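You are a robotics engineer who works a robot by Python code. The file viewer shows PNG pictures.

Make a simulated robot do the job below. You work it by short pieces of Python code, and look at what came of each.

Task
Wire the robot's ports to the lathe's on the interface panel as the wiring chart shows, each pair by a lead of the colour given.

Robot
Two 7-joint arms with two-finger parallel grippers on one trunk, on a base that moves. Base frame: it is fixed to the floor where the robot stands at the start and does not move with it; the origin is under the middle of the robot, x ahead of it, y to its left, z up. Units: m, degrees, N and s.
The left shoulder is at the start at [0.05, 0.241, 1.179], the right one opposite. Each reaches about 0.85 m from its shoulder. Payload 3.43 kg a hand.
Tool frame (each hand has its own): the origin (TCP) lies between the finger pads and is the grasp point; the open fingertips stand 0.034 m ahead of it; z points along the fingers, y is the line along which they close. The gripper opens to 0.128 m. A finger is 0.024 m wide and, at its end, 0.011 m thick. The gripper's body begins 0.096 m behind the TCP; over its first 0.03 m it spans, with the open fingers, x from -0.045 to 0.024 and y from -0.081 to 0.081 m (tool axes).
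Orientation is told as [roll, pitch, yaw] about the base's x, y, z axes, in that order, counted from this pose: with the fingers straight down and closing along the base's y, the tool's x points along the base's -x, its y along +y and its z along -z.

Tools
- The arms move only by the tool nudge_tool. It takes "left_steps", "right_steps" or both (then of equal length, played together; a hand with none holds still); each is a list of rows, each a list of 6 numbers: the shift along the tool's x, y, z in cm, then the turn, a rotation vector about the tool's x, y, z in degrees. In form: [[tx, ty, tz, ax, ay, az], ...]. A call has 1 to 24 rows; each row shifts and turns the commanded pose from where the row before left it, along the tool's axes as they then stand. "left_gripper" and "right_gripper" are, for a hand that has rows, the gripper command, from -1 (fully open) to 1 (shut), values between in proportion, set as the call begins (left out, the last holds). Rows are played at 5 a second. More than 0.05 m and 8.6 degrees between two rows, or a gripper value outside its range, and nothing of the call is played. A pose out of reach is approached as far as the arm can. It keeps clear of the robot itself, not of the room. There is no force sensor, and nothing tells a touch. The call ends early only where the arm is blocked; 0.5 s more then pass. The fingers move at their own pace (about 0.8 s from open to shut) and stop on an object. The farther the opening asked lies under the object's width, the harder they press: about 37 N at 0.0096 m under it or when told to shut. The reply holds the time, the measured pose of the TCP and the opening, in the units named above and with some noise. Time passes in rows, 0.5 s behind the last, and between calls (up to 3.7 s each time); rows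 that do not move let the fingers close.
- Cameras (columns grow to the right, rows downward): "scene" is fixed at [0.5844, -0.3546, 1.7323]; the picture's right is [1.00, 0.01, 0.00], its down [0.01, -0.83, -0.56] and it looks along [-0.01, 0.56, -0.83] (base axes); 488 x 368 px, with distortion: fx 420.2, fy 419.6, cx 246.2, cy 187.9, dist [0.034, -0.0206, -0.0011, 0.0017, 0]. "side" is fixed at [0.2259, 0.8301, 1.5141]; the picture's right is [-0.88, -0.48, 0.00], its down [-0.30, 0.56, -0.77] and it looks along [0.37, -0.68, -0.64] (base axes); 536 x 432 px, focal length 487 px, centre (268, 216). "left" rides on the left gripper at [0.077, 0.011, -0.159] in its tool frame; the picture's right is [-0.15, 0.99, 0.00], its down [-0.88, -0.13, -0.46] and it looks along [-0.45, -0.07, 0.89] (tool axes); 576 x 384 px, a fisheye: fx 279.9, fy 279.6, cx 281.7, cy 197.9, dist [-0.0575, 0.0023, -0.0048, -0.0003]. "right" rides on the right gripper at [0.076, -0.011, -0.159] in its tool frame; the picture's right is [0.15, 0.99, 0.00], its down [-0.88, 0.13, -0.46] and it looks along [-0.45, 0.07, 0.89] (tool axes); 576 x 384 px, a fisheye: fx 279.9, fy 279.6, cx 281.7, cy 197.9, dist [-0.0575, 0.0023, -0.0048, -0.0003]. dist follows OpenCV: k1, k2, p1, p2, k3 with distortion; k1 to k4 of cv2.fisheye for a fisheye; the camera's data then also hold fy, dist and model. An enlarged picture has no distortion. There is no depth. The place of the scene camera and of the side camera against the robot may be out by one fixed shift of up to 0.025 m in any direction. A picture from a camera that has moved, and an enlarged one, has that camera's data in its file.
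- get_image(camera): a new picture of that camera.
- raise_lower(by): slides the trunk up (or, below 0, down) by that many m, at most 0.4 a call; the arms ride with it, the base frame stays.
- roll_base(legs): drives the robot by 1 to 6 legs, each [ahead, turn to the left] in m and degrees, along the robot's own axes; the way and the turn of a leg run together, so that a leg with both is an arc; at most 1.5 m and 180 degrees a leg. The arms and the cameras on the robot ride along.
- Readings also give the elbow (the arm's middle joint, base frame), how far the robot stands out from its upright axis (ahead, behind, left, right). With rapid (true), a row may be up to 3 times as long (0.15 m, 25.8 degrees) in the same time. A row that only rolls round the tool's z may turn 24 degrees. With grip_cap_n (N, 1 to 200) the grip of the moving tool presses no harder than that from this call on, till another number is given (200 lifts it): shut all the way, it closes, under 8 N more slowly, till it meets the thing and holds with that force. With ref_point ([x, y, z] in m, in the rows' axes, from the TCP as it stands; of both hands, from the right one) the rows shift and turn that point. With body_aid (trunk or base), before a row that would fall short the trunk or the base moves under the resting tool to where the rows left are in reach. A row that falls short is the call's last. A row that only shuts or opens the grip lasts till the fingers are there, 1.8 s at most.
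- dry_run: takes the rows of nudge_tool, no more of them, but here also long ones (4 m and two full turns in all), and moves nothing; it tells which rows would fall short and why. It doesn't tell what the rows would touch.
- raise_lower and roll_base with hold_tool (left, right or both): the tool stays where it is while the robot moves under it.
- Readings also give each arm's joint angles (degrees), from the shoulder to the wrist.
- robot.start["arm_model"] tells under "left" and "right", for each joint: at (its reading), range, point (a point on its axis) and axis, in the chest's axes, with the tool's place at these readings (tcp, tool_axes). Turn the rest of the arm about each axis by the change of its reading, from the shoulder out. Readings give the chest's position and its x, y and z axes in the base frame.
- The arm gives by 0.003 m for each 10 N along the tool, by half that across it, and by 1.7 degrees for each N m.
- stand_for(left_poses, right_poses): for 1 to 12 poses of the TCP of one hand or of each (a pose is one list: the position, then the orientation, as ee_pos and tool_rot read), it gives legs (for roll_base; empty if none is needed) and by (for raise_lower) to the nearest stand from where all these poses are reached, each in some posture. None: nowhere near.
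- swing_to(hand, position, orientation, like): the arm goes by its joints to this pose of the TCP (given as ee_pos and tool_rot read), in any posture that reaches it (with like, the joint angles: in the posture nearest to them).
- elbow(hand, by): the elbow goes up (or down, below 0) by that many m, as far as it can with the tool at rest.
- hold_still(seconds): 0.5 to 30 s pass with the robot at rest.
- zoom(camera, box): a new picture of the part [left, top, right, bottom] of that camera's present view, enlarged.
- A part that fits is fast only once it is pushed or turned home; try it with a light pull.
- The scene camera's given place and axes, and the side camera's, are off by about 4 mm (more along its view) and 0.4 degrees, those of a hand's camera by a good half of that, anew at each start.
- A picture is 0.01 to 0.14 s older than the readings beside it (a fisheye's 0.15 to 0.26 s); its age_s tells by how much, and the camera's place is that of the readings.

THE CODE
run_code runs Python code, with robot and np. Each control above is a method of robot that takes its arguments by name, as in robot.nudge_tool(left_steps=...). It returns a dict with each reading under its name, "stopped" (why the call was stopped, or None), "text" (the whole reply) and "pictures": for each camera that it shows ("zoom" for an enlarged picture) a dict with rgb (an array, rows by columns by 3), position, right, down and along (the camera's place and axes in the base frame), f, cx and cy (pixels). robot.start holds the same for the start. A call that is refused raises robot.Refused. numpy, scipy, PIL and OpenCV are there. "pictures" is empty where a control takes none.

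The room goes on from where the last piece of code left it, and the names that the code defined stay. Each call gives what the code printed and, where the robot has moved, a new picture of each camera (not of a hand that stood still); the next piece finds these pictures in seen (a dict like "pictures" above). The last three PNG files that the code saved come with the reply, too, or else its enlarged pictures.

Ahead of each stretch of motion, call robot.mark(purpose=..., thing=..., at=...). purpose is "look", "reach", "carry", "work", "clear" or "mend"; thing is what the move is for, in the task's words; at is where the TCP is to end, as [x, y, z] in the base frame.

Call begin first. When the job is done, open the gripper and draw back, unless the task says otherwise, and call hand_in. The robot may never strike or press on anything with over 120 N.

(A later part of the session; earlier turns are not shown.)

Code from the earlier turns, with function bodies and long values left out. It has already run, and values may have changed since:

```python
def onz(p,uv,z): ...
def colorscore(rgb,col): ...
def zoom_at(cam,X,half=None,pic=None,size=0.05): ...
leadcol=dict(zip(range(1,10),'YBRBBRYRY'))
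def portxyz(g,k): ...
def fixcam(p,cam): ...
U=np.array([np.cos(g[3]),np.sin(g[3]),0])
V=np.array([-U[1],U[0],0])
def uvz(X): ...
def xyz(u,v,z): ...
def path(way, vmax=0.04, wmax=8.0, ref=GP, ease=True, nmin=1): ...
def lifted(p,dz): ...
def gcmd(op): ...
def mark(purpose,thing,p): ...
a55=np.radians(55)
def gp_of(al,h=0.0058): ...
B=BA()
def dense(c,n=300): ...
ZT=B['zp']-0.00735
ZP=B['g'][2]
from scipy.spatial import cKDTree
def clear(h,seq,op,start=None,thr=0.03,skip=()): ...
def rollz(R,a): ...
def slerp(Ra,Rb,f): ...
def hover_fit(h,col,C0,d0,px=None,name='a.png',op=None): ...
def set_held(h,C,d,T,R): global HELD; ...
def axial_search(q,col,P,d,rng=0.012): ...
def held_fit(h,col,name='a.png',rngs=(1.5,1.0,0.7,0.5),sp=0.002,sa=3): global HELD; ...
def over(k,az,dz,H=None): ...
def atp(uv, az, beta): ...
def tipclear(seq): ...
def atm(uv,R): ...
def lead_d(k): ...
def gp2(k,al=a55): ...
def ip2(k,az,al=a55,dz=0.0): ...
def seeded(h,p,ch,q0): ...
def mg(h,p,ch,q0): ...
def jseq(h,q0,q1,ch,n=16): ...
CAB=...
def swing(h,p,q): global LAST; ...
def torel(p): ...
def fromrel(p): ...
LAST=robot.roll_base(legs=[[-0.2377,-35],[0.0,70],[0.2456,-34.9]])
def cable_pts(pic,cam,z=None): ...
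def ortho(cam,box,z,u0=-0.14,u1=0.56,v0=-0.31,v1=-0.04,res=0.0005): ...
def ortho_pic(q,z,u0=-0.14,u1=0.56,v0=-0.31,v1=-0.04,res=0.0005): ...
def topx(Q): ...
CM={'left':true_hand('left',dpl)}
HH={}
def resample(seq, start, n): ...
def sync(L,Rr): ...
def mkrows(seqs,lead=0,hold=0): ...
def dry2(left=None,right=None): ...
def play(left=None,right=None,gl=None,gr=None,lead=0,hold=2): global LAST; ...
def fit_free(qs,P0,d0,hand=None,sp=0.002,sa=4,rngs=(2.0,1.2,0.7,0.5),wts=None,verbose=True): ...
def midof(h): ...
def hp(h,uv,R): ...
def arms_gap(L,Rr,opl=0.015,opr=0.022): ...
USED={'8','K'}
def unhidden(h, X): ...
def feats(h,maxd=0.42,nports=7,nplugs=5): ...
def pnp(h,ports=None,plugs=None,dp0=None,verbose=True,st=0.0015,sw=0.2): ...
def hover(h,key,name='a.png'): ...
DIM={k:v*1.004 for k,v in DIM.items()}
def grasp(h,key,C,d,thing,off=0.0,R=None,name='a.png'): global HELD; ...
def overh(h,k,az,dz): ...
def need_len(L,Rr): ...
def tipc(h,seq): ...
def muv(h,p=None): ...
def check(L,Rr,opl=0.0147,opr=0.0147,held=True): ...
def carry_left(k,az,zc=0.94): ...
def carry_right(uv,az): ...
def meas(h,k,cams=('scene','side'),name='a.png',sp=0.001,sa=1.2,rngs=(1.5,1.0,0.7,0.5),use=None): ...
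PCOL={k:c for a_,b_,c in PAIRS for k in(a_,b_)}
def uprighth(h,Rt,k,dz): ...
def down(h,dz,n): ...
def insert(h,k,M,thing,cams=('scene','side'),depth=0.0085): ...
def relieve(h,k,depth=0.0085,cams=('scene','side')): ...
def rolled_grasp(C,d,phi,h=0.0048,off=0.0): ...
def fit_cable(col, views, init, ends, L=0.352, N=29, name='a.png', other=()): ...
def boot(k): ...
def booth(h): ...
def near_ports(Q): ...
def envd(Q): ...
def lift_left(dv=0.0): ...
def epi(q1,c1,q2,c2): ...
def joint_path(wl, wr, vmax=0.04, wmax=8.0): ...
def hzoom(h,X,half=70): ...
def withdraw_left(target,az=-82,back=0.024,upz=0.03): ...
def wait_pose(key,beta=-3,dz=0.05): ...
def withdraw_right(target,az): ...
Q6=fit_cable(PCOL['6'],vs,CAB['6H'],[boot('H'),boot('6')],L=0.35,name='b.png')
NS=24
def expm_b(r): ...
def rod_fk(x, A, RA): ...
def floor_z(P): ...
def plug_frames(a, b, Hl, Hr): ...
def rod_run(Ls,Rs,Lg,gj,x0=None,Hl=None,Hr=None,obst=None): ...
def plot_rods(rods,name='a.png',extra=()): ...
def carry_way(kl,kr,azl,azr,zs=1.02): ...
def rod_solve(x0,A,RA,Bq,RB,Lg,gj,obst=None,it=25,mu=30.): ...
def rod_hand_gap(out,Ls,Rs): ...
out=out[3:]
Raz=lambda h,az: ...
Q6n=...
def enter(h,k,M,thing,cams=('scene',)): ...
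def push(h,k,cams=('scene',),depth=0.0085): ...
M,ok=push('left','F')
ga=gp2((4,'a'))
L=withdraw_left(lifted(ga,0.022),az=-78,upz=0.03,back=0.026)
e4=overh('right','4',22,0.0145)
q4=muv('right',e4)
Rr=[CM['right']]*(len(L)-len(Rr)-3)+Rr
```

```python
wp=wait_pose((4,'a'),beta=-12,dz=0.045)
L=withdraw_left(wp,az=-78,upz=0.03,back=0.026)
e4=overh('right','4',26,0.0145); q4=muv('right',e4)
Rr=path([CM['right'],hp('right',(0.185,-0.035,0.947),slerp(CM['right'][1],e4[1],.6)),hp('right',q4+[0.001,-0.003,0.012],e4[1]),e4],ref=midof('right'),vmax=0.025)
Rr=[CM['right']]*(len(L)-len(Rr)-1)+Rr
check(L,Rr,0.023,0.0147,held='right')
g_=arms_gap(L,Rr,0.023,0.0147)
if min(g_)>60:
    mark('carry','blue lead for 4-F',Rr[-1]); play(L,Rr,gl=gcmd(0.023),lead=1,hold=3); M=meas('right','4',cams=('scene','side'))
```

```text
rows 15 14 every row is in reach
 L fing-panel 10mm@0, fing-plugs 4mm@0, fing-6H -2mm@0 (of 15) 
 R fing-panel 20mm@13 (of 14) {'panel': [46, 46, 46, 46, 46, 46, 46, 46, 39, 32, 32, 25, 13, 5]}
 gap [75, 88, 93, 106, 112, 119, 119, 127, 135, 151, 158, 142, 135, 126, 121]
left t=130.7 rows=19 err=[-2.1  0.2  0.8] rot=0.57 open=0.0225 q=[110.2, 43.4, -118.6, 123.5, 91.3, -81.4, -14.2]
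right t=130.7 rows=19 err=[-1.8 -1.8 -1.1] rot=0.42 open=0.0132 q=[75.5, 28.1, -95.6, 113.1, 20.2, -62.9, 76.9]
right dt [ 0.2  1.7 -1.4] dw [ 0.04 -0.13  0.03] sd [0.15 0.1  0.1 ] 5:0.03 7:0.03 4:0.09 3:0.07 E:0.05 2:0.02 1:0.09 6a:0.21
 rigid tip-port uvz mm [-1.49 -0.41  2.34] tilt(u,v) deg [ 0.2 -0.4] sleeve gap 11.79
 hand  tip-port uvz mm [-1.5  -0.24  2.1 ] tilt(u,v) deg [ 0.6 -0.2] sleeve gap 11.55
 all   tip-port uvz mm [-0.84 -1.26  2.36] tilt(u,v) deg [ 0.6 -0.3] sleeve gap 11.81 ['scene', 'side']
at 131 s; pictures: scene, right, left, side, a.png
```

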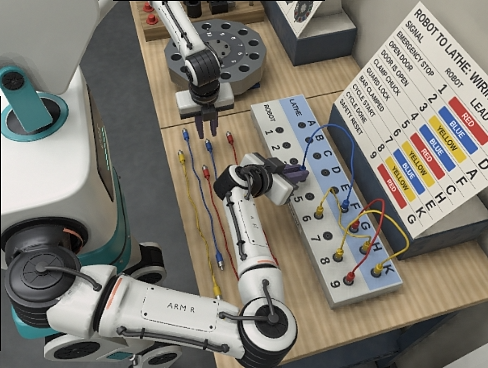

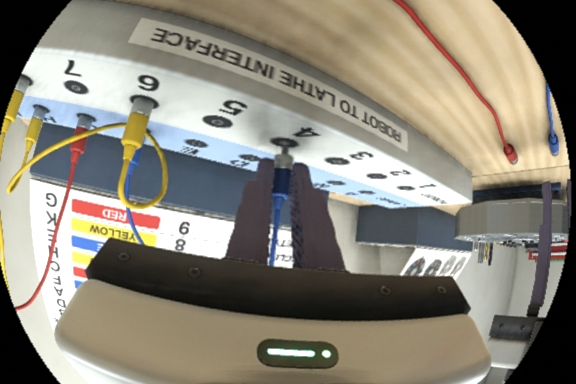

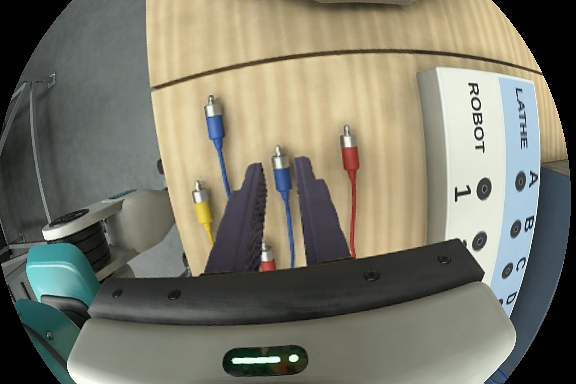

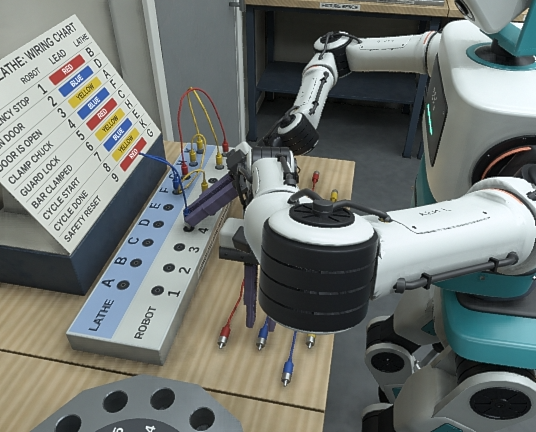

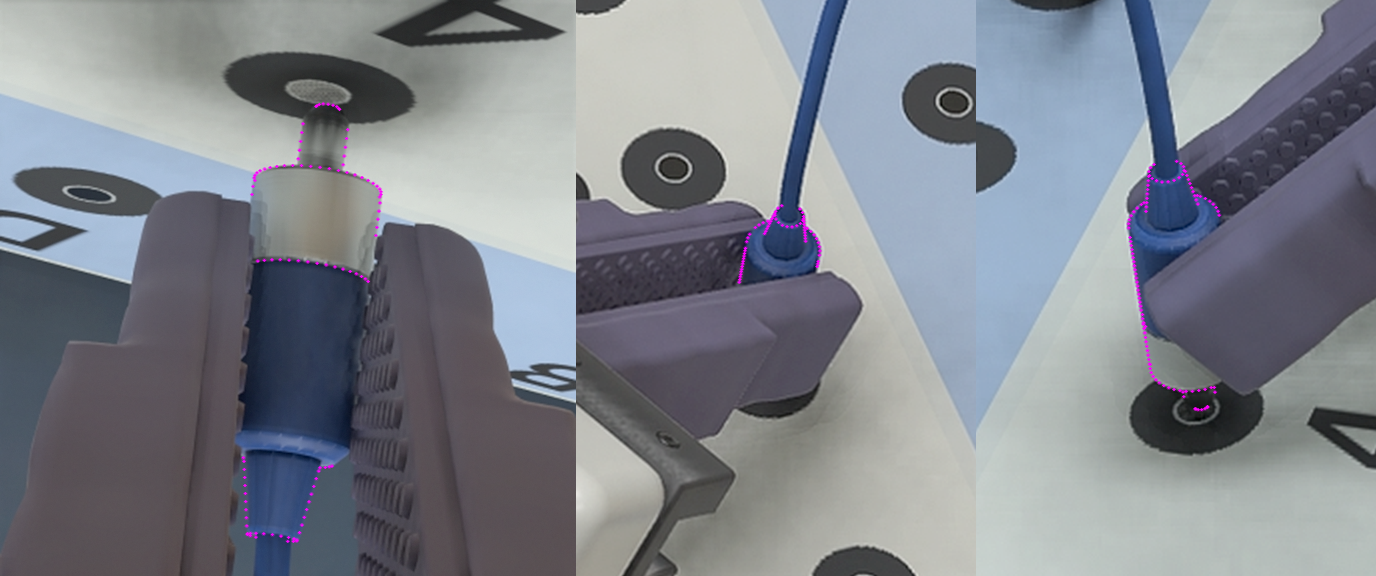

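```python
M,ok=insert('right','4',M,'blue plug into port 4',cams=('scene','side')); print(ok)
if ok: print(relieve('right','4',cams=('scene','side')))
```

```text
right t=131.8 rows=5 err=[ 0.6 -0.3  4. ] rot=0.51 open=0.0132 q=[74.1, 28.7, -95.7, 112.9, 17.8, -61.7, 77.7]
right dt [-0.3  0.  -0.6] dw [ 0.   -0.04  0.04] sd [0.15 0.1  0.1 ] 5:0.03 7:0.04 3:0.02 E:0.03 2:0.01 B:0.03 1:0.05 6a:0.20
 rigid tip-port uvz mm [ 0.   -0.03 -2.34] tilt(u,v) deg [-0.3  0.4] sleeve gap 7.12
 hand  tip-port uvz mm [-0.31  0.4  -2.42] tilt(u,v) deg [-0.2  0.4] sleeve gap 7.04
 all   tip-port uvz mm [-0.06 -0.01 -2.32] tilt(u,v) deg [-0.4  0.4] sleeve gap 7.13 ['scene', 'side']
right t=133.5 rows=7 err=[ 0.5 -2.   8.8] rot=0.93 open=0.0132 q=[72.7, 28.7, -95.9, 112.4, 15.6, -61.2, 78.2]
right dt [-0.2  1.3 -0.5] dw [ 0.15 -0.06  0.02] sd [0.15 0.1  0.1 ] 5:0.04 7:0.02 3:0.07 E:0.08 2:0.01 1:0.05 B:0.04 6a:0.30
 rigid tip-port uvz mm [-0.08 -0.   -9.08] tilt(u,v) deg [-0.5  0.9] sleeve gap 0.37
 hand  tip-port uvz mm [-0.64  0.86 -9.13] tilt(u,v) deg [-0.6  1.3] sleeve gap 0.32
 all   tip-port uvz mm [-0.18  0.2  -8.97] tilt(u,v) deg [-0.6  1.2] sleeve gap 0.48 ['scene', 'side']
True
right t=134.4 rows=4 err=[ 0.3  0.  -0.1] rot=0.21 open=0.0132 q=[73.3, 28.6, -95.5, 112.4, 17.7, -61.5, 77.3]
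right dt [-0.3 -0.  -1. ] dw [-0.04 -0.03  0.04] sd [0.15 0.1  0.1 ] 5:0.01 7:0.01 3:0.05 E:0.04 2:0.03 B:0.04 1:0.04 6a:0.32
 rigid tip-port uvz mm [-0.05 -0.09 -9.1 ] tilt(u,v) deg [-0.1 -0.1] sleeve gap 0.36
 hand  tip-port uvz mm [-0.61  0.91 -9.22] tilt(u,v) deg [-0.2  0.3] sleeve gap 0.24
 all   tip-port uvz mm [-0.11  0.12 -9.01] tilt(u,v) deg [-0.2  0.1] sleeve gap 0.44 ['scene', 'side']
holds
True
at 134 s; pictures: scene, right, side, a.png, b.png
```

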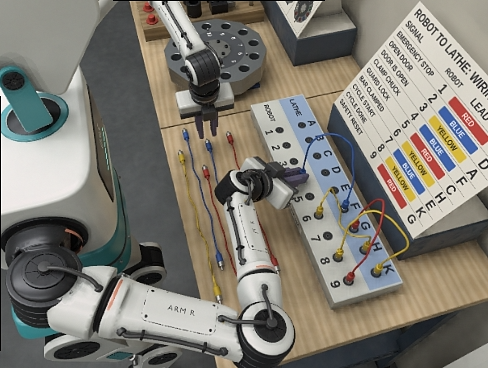

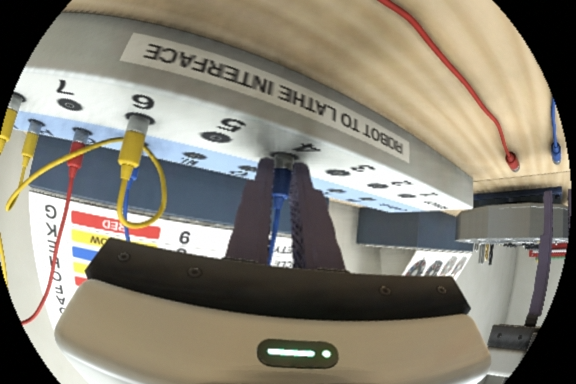

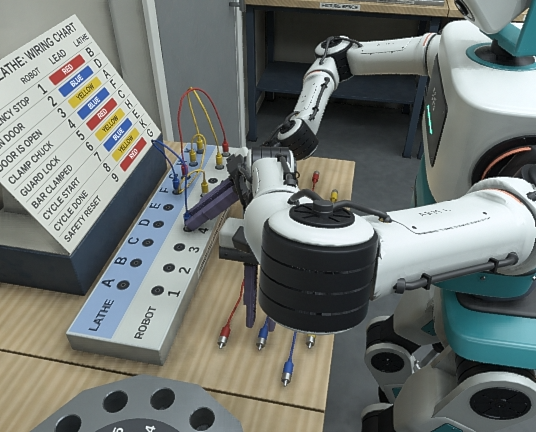

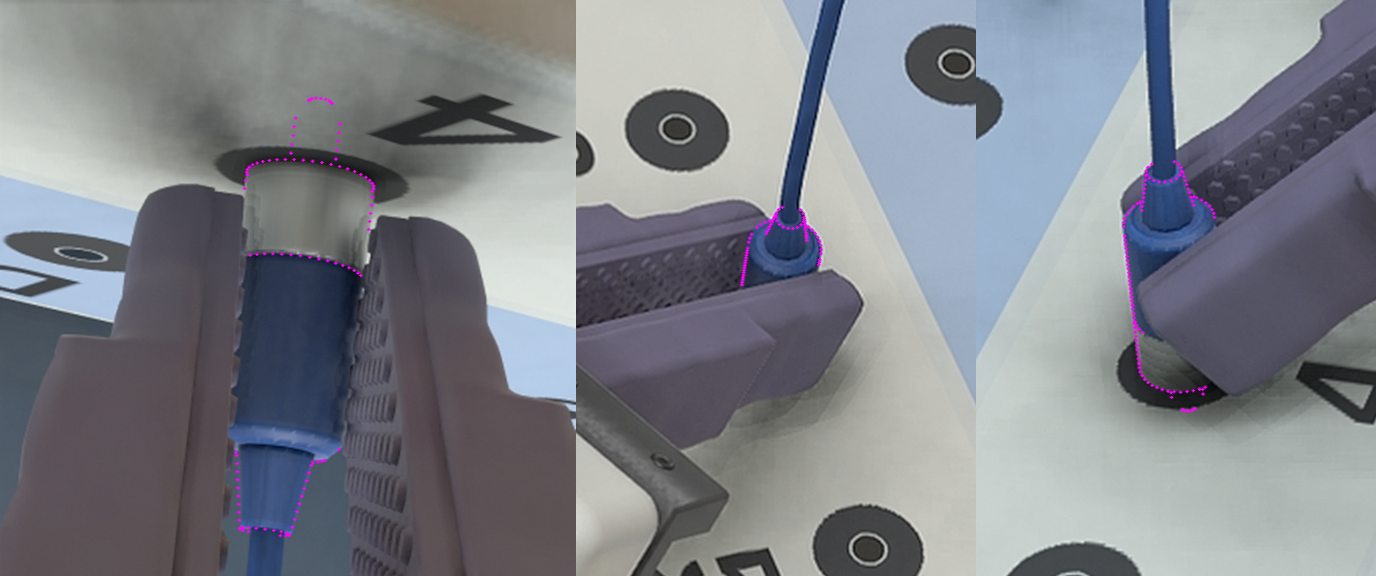

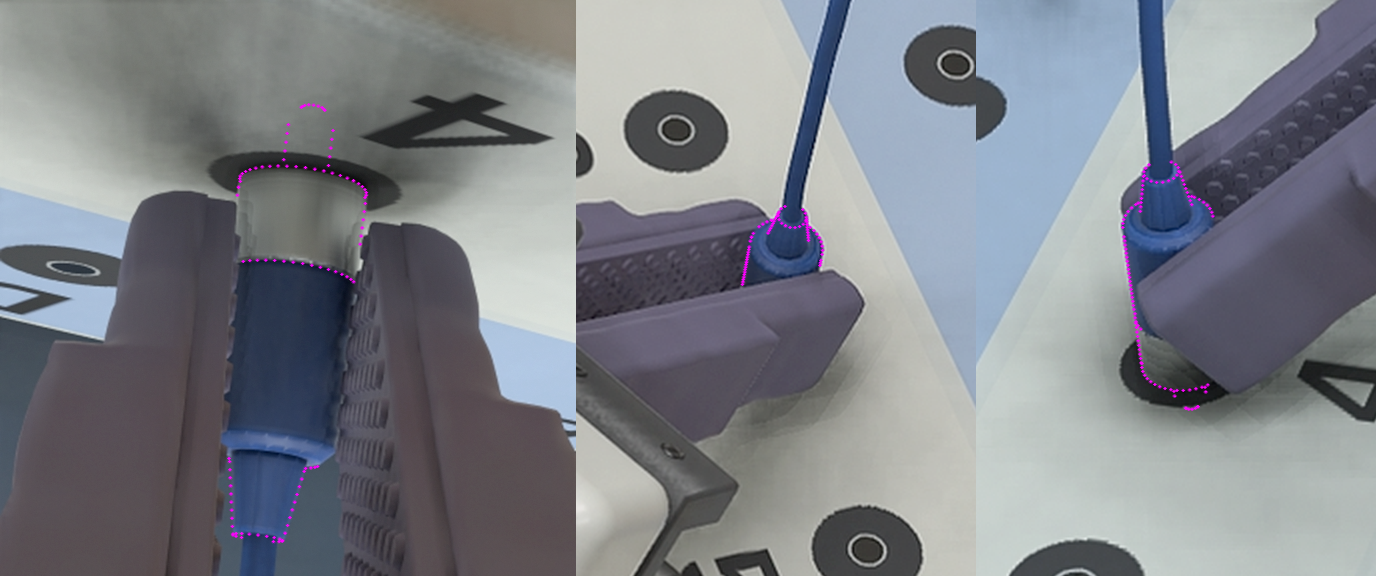

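```python
Xc_=xyz(0.22,0.04,0.98)
vs=[fixcam(zoom_at(c,Xc_,size=0.13),c) for c in('scene','side')]
init=[(0.281,0.064,0.925),(0.275,0.075,1.0),(0.22,0.07,1.06),(0.17,0.02,1.01),(0.168,0,0.925)]
Q=fit_cable(PCOL['4'],vs,init,[boot('F'),boot('4')],L=0.35,name='b.png'); CAB['4F']=Q
print(Q[::2].round(3)); plot_rods([Q],'a.png')
ga=gp2((4,'a'))
Rr=withdraw_right(wait_pose((4,'b')),26); L=path([CM['left'],lifted(ga,0.022)],ref=gp_of(a55)); L=[CM['left']]*(len(Rr)-len(L))+L
check(L,Rr,0.023,0.024,held=False)
```

```text
[[ 0.281  0.064  0.925]
 [ 0.279  0.067  0.95 ]
 [ 0.272  0.072  0.973]
 [ 0.264  0.073  0.996]
 [ 0.254  0.071  1.019]
 [ 0.238  0.073  1.037]
 [ 0.217  0.072  1.05 ]
 [ 0.198  0.06   1.059]
 [ 0.184  0.041  1.054]
 [ 0.182  0.027  1.035]
 [ 0.176  0.021  1.013]
 [ 0.161  0.016  0.994]
 [ 0.156  0.007  0.972]
 [ 0.164  0.003  0.949]
 [ 0.168 -0.     0.925]]
rows 14 14 every row is in reach
 L fing-table 24mm@13 (of 14) 
 R fing-panel 9mm@0, fing-plugs 4mm@0, fing-4F 13mm@0 (of 14) 
 gap [125, 126, 132, 146, 161, 177, 193, 209, 220, 212, 187, 161, 135, 127]
at 134 s; pictures: scene, side, b.png, a.png
```

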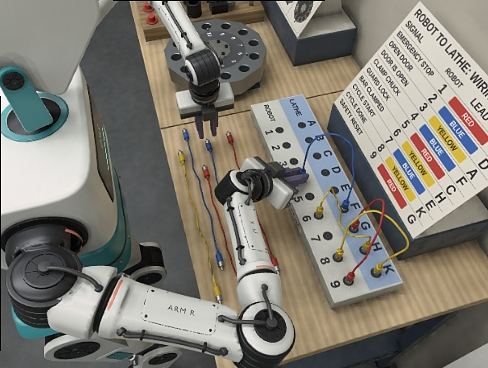

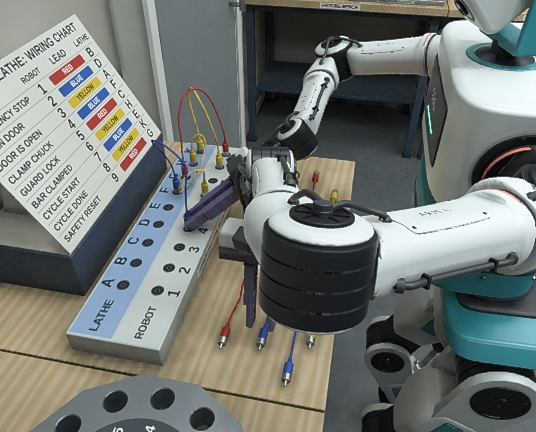

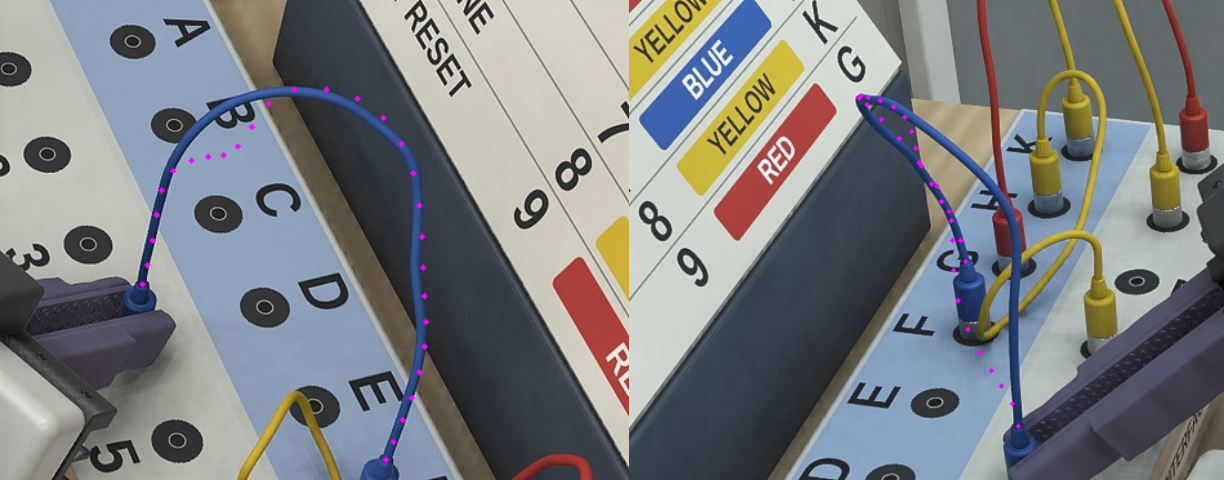

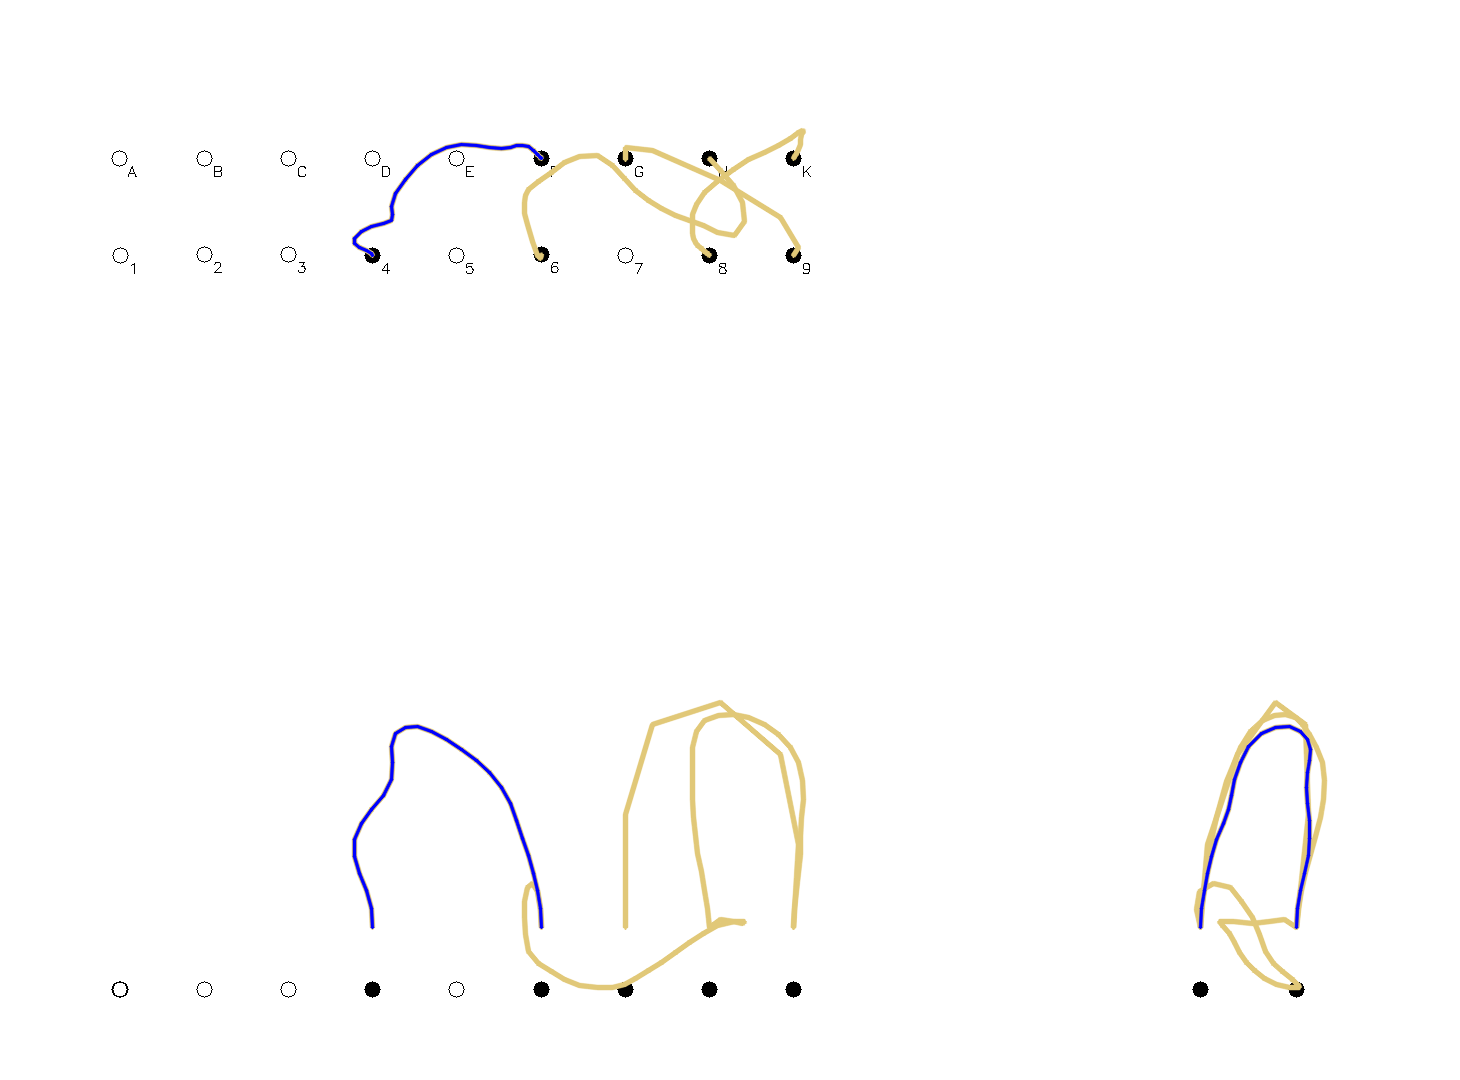

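```python
mark('clear','blue lead 4-F',Rr[-1]); play(L,Rr,gr=gcmd(0.024),lead=1)
C,C1,d1=hover('left',(4,'a'))
vs=[fixcam(zoom_at(c,Xc_,size=0.13),c) for c in('scene','side')]
init=[(0.281,0.064,0.925),(0.272,0.072,0.973),(0.238,0.073,1.037),(0.198,0.06,1.059),(0.165,0.025,1.035),(0.16,0.003,0.98),(0.168,0,0.925)]
Q=fit_cable(PCOL['4'],vs,init,[boot('F'),boot('4')],L=0.35,name='b.png'); CAB['4F']=Q; print(Q[::2].round(3))
```

```text
left t=138.4 rows=17 err=[-3.2  0.1 -1.3] rot=0.38 open=0.0225 q=[104.4, 19.0, -123.5, 113.0, 91.3, -93.5, -1.1]
right t=138.4 rows=17 err=[ 0.9 -0.2  1.3] rot=0.30 open=0.0245 q=[102.2, 45.1, -107.7, 123.3, 91.5, -80.9, -13.4]
left dt [1.1 0.1 0.6] dw [ 0.03  0.06 -0.12] sd [0.19 0.22 0.29] 1:0.02 2:0.09 A:0.18 B:0.04 6a:0.07 1a:0.16 2a:0.12
plug moved: on plane [ 0.1 -0.1  0. ] free [ 0.3  0.1 -0. ] yaw 0.2 pitch -0.5 | hand - cmd [-2.1  0.2 -0.7]
[[ 0.281  0.064  0.925]
 [ 0.279  0.067  0.95 ]
 [ 0.272  0.071  0.973]
 [ 0.262  0.073  0.995]
 [ 0.249  0.074  1.017]
 [ 0.235  0.075  1.036]
 [ 0.216  0.071  1.051]
 [ 0.196  0.058  1.058]
 [ 0.182  0.039  1.054]
 [ 0.171  0.022  1.04 ]
 [ 0.162  0.013  1.019]
 [ 0.155  0.01   0.995]
 [ 0.157  0.006  0.971]
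 [ 0.166  0.001  0.949]
 [ 0.168 -0.     0.925]]
at 138 s; pictures: scene, right, left, side, a.png, b.png
```

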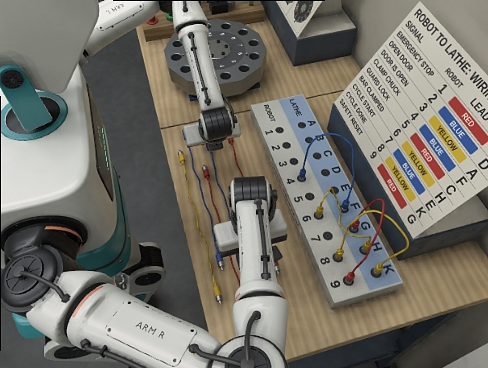

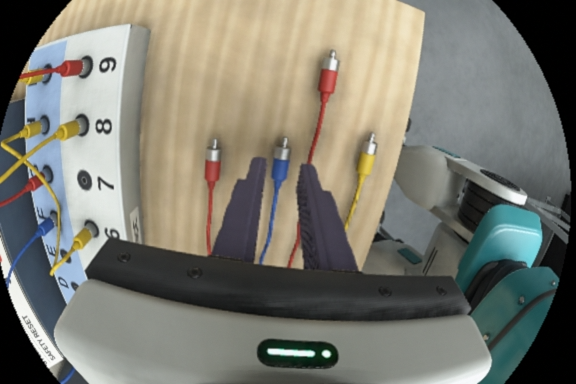

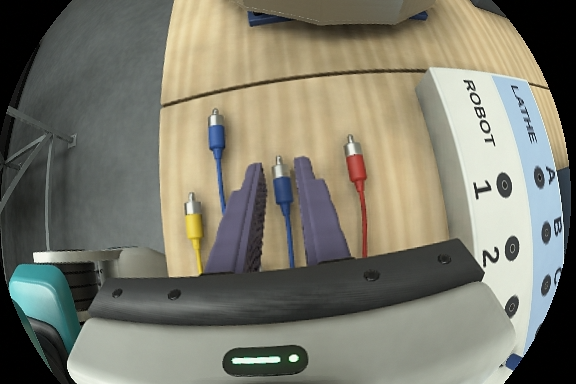

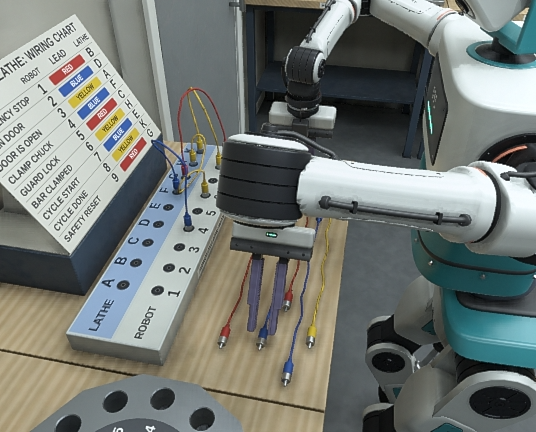

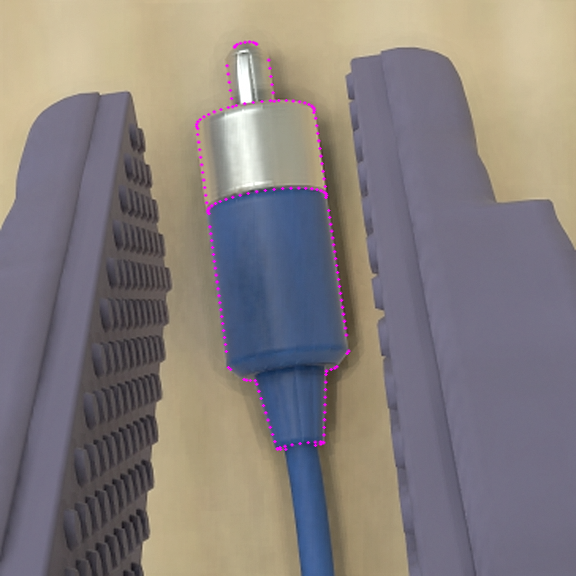

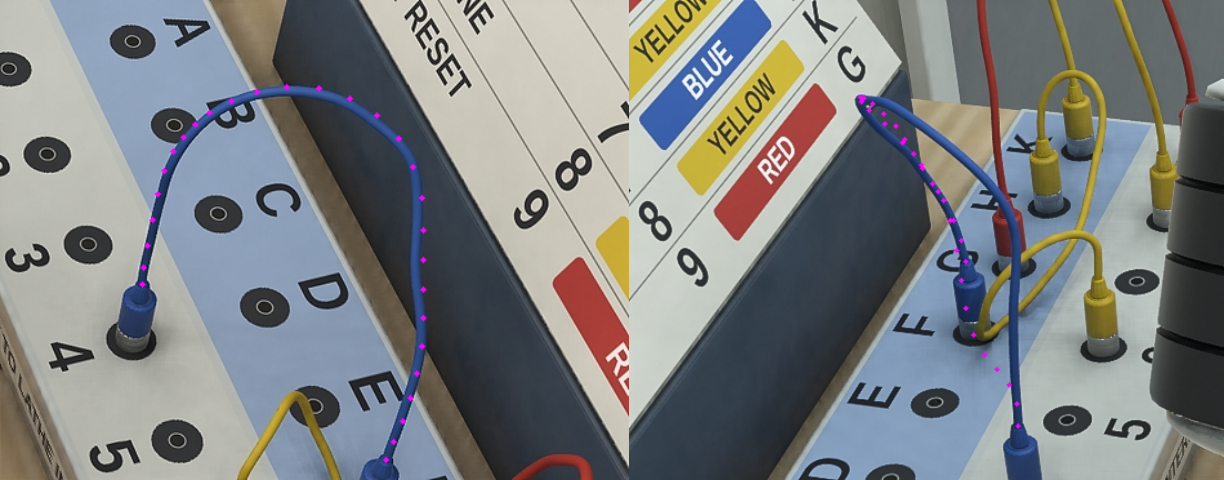

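```python
init=[(0.281,0.064,0.925),(0.272,0.072,0.973),(0.24,0.073,1.037),(0.2,0.055,1.062),(0.18,0.018,1.04),(0.171,0.0,0.99),(0.168,0,0.925)]
Q=fit_cable(PCOL['4'],vs,init,[boot('F'),boot('4')],L=0.35,name='b.png'); CAB['4F']=Q; print(Q[::2].round(3))
grasp('left',(4,'a'),C,d1,'blue lead for 7-E')
gb=gp2((4,'b'))
L=lift_left(0.0); Rr=path([CM['right'],lifted(gb,0.022)],ref=gp_of(a55))
check(L,Rr,0.0147,0.024,held='left')
assert 0.0125<LAST['left_opening']<0.015 and min(arms_gap(L,Rr,0.0147,0.024))>60
mark('reach','blue lead for 7-E',Rr[-1]); play(L,Rr)
C,C1,d1=hover('right',(4,'b'),name='c.png')
```

```text
[[ 0.281  0.064  0.925]
 [ 0.28   0.067  0.95 ]
 [ 0.273  0.071  0.973]
 [ 0.262  0.074  0.994]
 [ 0.248  0.075  1.014]
 [ 0.233  0.077  1.034]
 [ 0.216  0.072  1.051]
 [ 0.199  0.057  1.06 ]
 [ 0.184  0.039  1.056]
 [ 0.171  0.023  1.042]
 [ 0.168  0.011  1.022]
 [ 0.171  0.003  0.999]
 [ 0.173 -0.002  0.975]
 [ 0.171 -0.002  0.95 ]
 [ 0.168 -0.     0.925]]
fing-table 2mm@1 (of 2)
left t=139.2 rows=2 err=[-0.9 -0.1  0.2] rot=0.41 open=0.0225 q=[101.6, 18.1, -124.4, 110.9, 89.8, -92.2, -0.9]
t 140.0 opening 0.0137 None
n [87] med res 0.075
held: planned [10.7  0.  42.5] [0.819 0.    0.574] seen [10.4  0.1 43.1] [ 0.817 -0.001  0.577] h 5.3 sA 24.2 alpha 54.8
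rows 7 6 every row is in reach
 L fing-table 5mm@0 (of 7) {'table': 13}
 R fing-table 24mm@5 (of 6) 
 gap [126, 116, 105, 110, 118, 126, 133]
left t=142.1 rows=9 err=[-0.1  1.3  0.5] rot=0.38 open=0.0137 q=[106.3, 54.3, -116.4, 124.0, 93.2, -69.2, -23.7]
right t=142.1 rows=9 err=[0.3 0.1 2.2] rot=0.36 open=0.0245 q=[99.5, 13.2, -116.9, 107.5, 92.7, -99.0, 1.5]
right dt [ 0.7 -0.2 -1.1] dw [-0.04  0.   -0.04] sd [0.31 0.3  0.37] 7:0.01 6b:0.08 1b:0.03 3b:0.04
plug moved: on plane [1.4 0.1 0. ] free [1.1 0.3 0.6] yaw -0.5 pitch -0.4 | hand - cmd [ 0.9 -0.1  1. ]
at 142 s; pictures: scene, right, left, side, b.png, a.png, c.png
```

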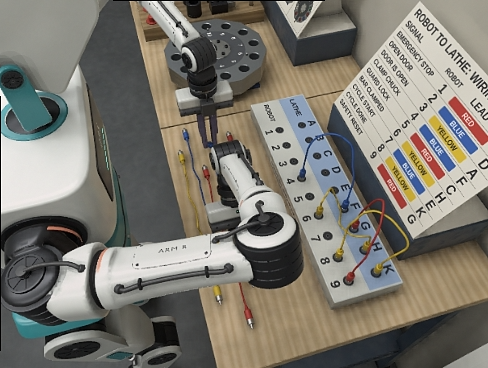

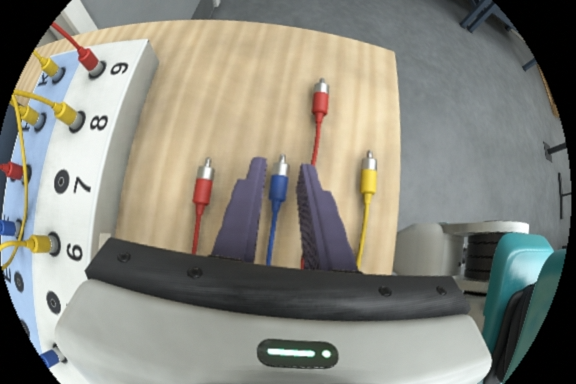

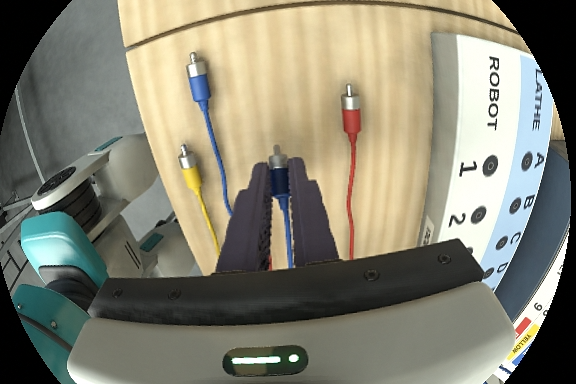

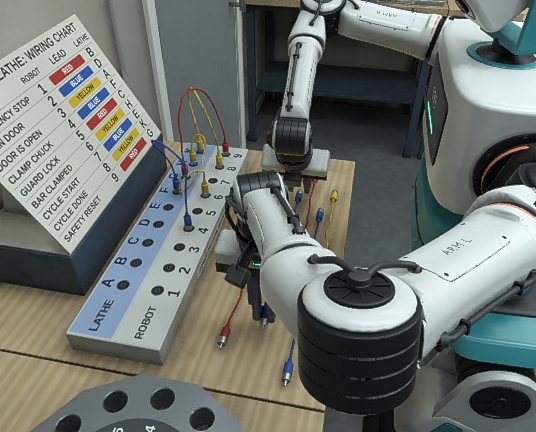

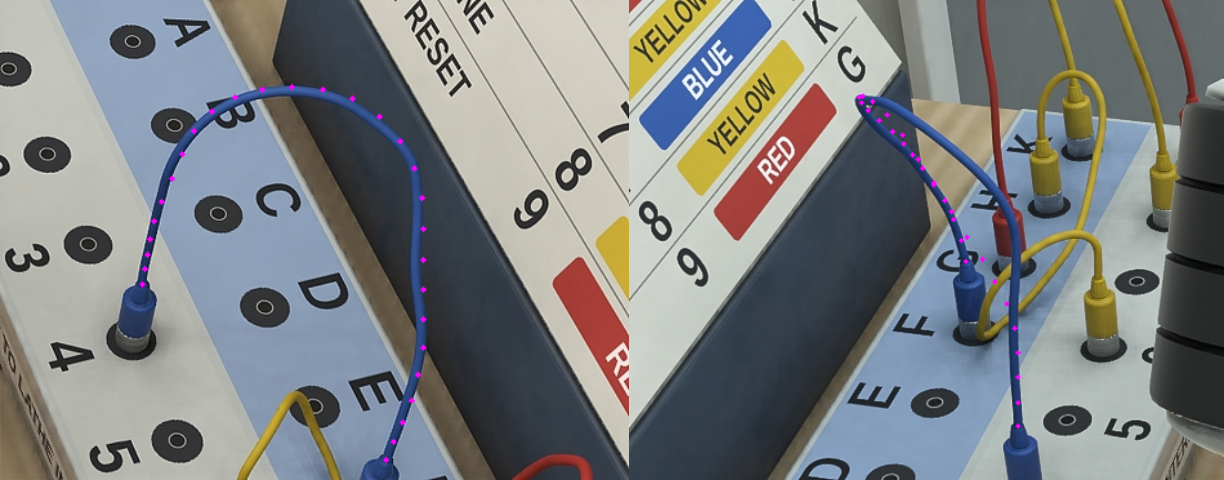

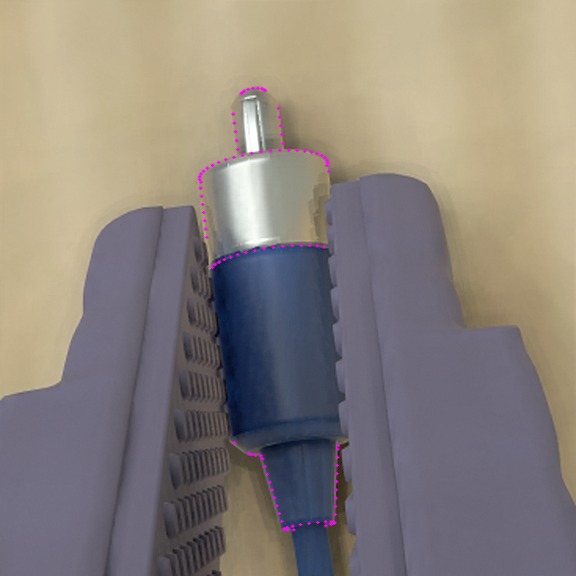

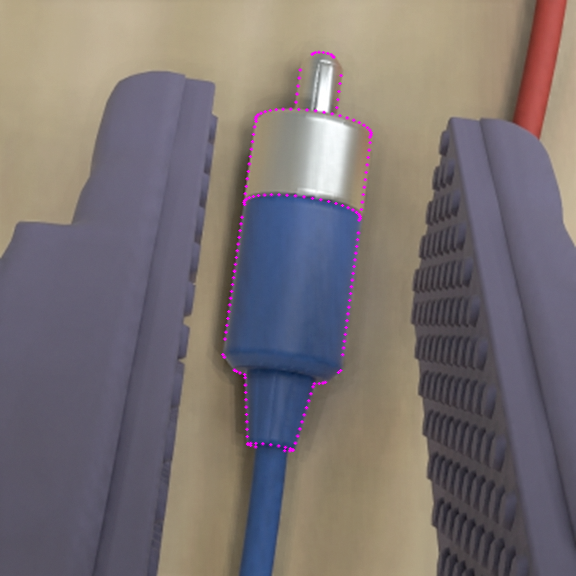

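```python
def near_cable(h,C,col,dv):
    q=fixcam(zoom_at(h,C+dv*V+0.02*U*(1 if h=='right' else -1),half=70),h); m=colorscore(q['rgb'],col)>0.6
    ys,xs=np.nonzero(m); Pp=np.array([uvz(onz(q,np.array([x_,y_],float),ZT+0.002)) for x_,y_ in list(zip(xs,ys))[::7]])-uvz(C)
    for a_ in np.arange(-0.06,0.06,0.01):
        s_=Pp[(Pp[:,0]>=a_)&(Pp[:,0]<a_+0.01)&(np.abs(Pp[:,1]-dv)<0.02)]
        if len(s_): print(f'du {a_*1000:.0f}: dv {s_[:,1].min()*1000:.1f}..{s_[:,1].max()*1000:.1f}',end='; ')
    print()
near_cable('right',C,leadcol[3],-0.028)
```

```text
du 20: dv -29.6..-26.0; du 30: dv -30.7..-26.1; du 40: dv -31.0..-27.1; du 50: dv -31.3..-27.4;
at 142 s; pictures: 1413_zoom.png
```

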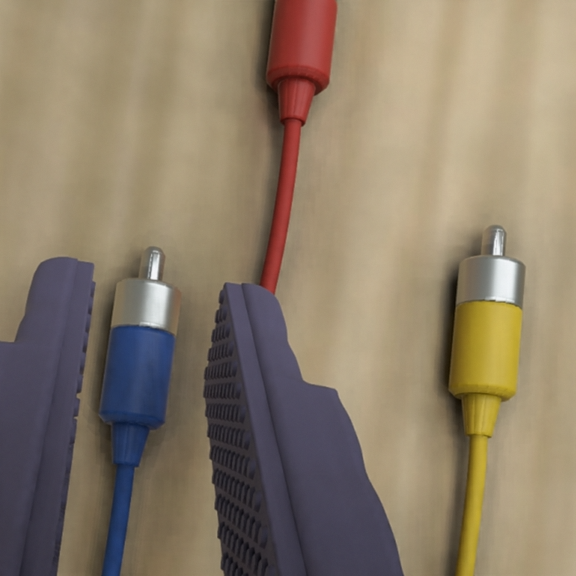

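```python
grasp('right',(4,'b'),C,d1,'blue lead for 7-E',off=0.0015)
CAB['4F']=dense(np.array([(0.281,0.064,0.925),(0.28,0.067,0.95),(0.273,0.071,0.973),(0.262,0.074,0.994),(0.248,0.075,1.014),(0.233,0.077,1.034),(0.216,0.072,1.051),(0.2,0.055,1.062),(0.188,0.034,1.058),(0.178,0.014,1.043),(0.173,0.003,1.02),(0.172,-0.001,0.995),(0.171,-0.002,0.96),(0.168,0,0.925)]),29)
CAB['6H']=Q6+np.array([0,-0.01,0])*(np.exp(-((np.arange(29)-19.5)/3.5)**2))[:,None]
pl=muv('left'); pr=muv('right'); Rl0=CM['left'][1]; Rr0=CM['right'][1]; print(pl,pr)
for az in(-86,-82,-78): print('E',az,clear('left',[overh('left','E',az,0.0005)],0.023))
for az in(10,15,20,25,30): print('7',az,clear('right',[overh('right','7',az,0.0005)],0.023))
```

```text
fing-table 2mm@1 (of 2)
right t=142.9 rows=2 err=[-0.1 -0.6  0.5] rot=0.32 open=0.0245 q=[96.8, 12.9, -118.4, 105.9, 90.2, -97.2, 1.9]
t 143.8 opening 0.0135 None
n [90] med res 0.052
held: planned [10.7  0.  42.5] [0.819 0.    0.574] seen [11.2 -0.3 42.8] [ 0.817 -0.01   0.577] h 6.0 sA 24.7 alpha 54.8
[-0.0052 -0.193   0.8789] [ 0.3624 -0.1919  0.8456]
E -86 fing-panel 6mm@0, fing-plugs 24mm@0, fing-4F 29mm@0, body-chart 25mm@0, cam-panel 28mm@0 (of 1)
E -82 fing-panel 6mm@0, fing-plugs 20mm@0, fing-4F 25mm@0, cam-panel 28mm@0 (of 1)
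E -78 fing-panel 6mm@0, fing-plugs 16mm@0, fing-6H 29mm@0, fing-4F 20mm@0, body-4F 27mm@0, cam-panel 28mm@0 (of 1)
7 10 fing-panel 6mm@0, fing-plugs 25mm@0, fing-8K 30mm@0, fing-6H 16mm@0 (of 1)
7 15 fing-panel 6mm@0, fing-plugs 22mm@0, fing-8K 26mm@0, fing-6H 15mm@0 (of 1)
7 20 fing-panel 6mm@0, fing-plugs 19mm@0, fing-8K 23mm@0, fing-6H 14mm@0 (of 1)
7 25 fing-panel 6mm@0, fing-plugs 16mm@0, fing-8K 20mm@0, fing-6H 13mm@0 (of 1)
7 30 fing-panel 6mm@0, fing-plugs 13mm@0, fing-8K 17mm@0, fing-6H 12mm@0 (of 1)
at 144 s; pictures: scene, right, side, a.png
```

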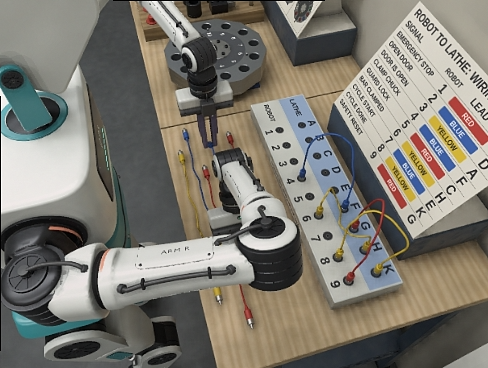

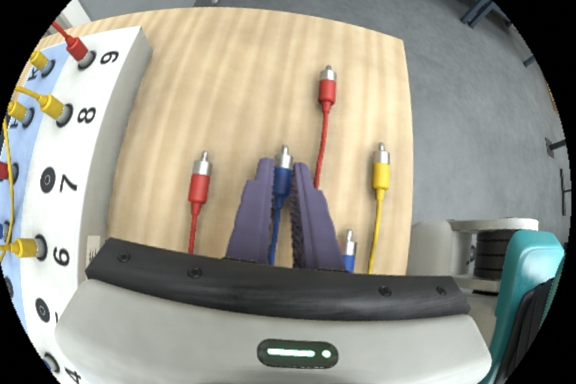

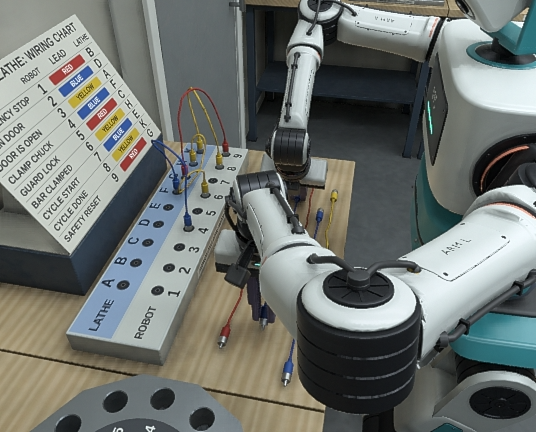

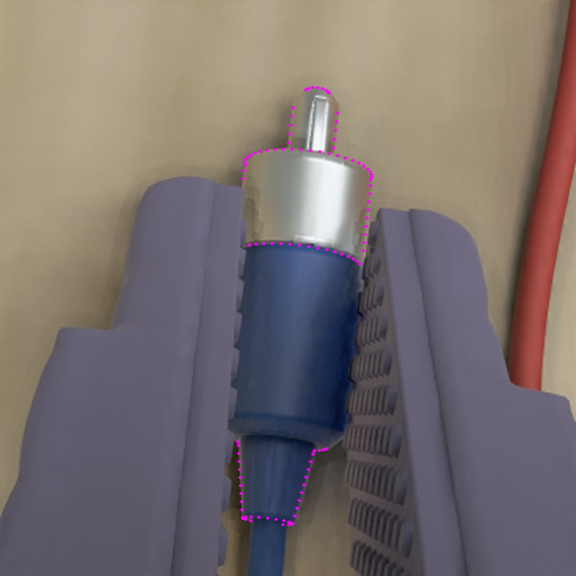

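```python
eL=overh('left','E',-83,0.0150); eR=overh('right','7',20,0.0160); Rle=eL[1]
wl=[CM['left'],hp('left',pl+[.02,0,.015],slerp(Rl0,Rle,.1)),hp('left',(0.045,-0.115,0.975),slerp(Rl0,Rle,.45)),hp('left',(0.08,-0.025,1.025),slerp(Rl0,Rle,.85)),hp('left',(0.125,0.055,1.035),Raz('left',-78)),hp('left',(0.168,0.080,1.0),Raz('left',-80)),hp('left',(0.21,0.072,0.955),Rle),eL]
wr=[CM['right'],hp('right',pr+[0,-.004,.022],slerp(Rr0,Raz('right',55),.08)),hp('right',(0.345,-0.175,0.955),slerp(Rr0,Raz('right',55),.45)),hp('right',(0.33,-0.135,1.0),slerp(Rr0,Raz('right',50),.85)),hp('right',(0.32,-0.085,1.01),Raz('right',40)),hp('right',(0.328,-0.04,0.99),Raz('right',28)),hp('right',(0.336,-0.008,0.955),eR[1]),eR]
L,Rr=joint_path(wl,wr); check(L,Rr)
x,out=rod_run([CM['left']]*3+L,[CM['right']]*3+Rr,0.1,0.7); out=out[3:]
print(rod_hand_gap(out,L,Rr)); plot_rods(out[::-2][::-1],'a.png')
for k,c in CAB.items(): print(k,[int(1000*cKDTree(dense(c,200)).query(dense(P,100))[0].min()) for P in out])
```

```text
rows 19 19 every row is in reach
 L fing-panel 20mm@18, fing-plugs 28mm@18, fing-6H 29mm@18 (of 19) {'table': 27, 'panel': [146, 140, 127, 112, 100, 93, 91, 92, 96, 102, 109, 114, 118, 119, 98, 71, 43, 18, 6]}
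 R fing-table 6mm@0, fing-panel 21mm@18, fing-plugs 27mm@18, fing-8K 26mm@18, fing-6H 19mm@18 (of 19) {'table': 17, 'panel': [147, 149, 147, 144, 142, 140, 139, 136, 134, 130, 125, 118, 109, 100, 83, 65, 43, 19, 7]}
 gap [147, 190, 233, 261, 283, 289, 281, 275, 268, 261, 253, 242, 228, 212, 187, 155, 124, 108, 102]
 cable needed [327, 318, 311, 304, 297, 293, 291, 291, 292, 293, 293, 290, 283, 273, 249, 217, 186, 169, 163]
{'left': [53, 52, 50, 49, 49, 49, 50, 50, 51, 51, 51, 51, 50, 49, 49, 48, 47, 46, 46], 'right': [50, 50, 48, 46, 45, 46, 47, 48, 49, 49, 50, 50, 50, 50, 49, 47, 46, 46, 45]}
8K [211, 205, 198, 193, 189, 185, 181, 177, 172, 166, 158, 147, 133, 113, 87, 63, 50, 46, 45]
6H [206, 181, 149, 157, 169, 175, 177, 176, 173, 169, 164, 155, 142, 125, 102, 81, 66, 52, 45]
9G [230, 225, 220, 216, 214, 212, 210, 207, 202, 198, 192, 184, 171, 148, 121, 97, 78, 68, 65]
4F [194, 156, 125, 127, 133, 132, 129, 124, 118, 111, 100, 85, 72, 63, 44, 21, 1, 9, 14]
at 144 s; pictures: scene, side, a.png
```

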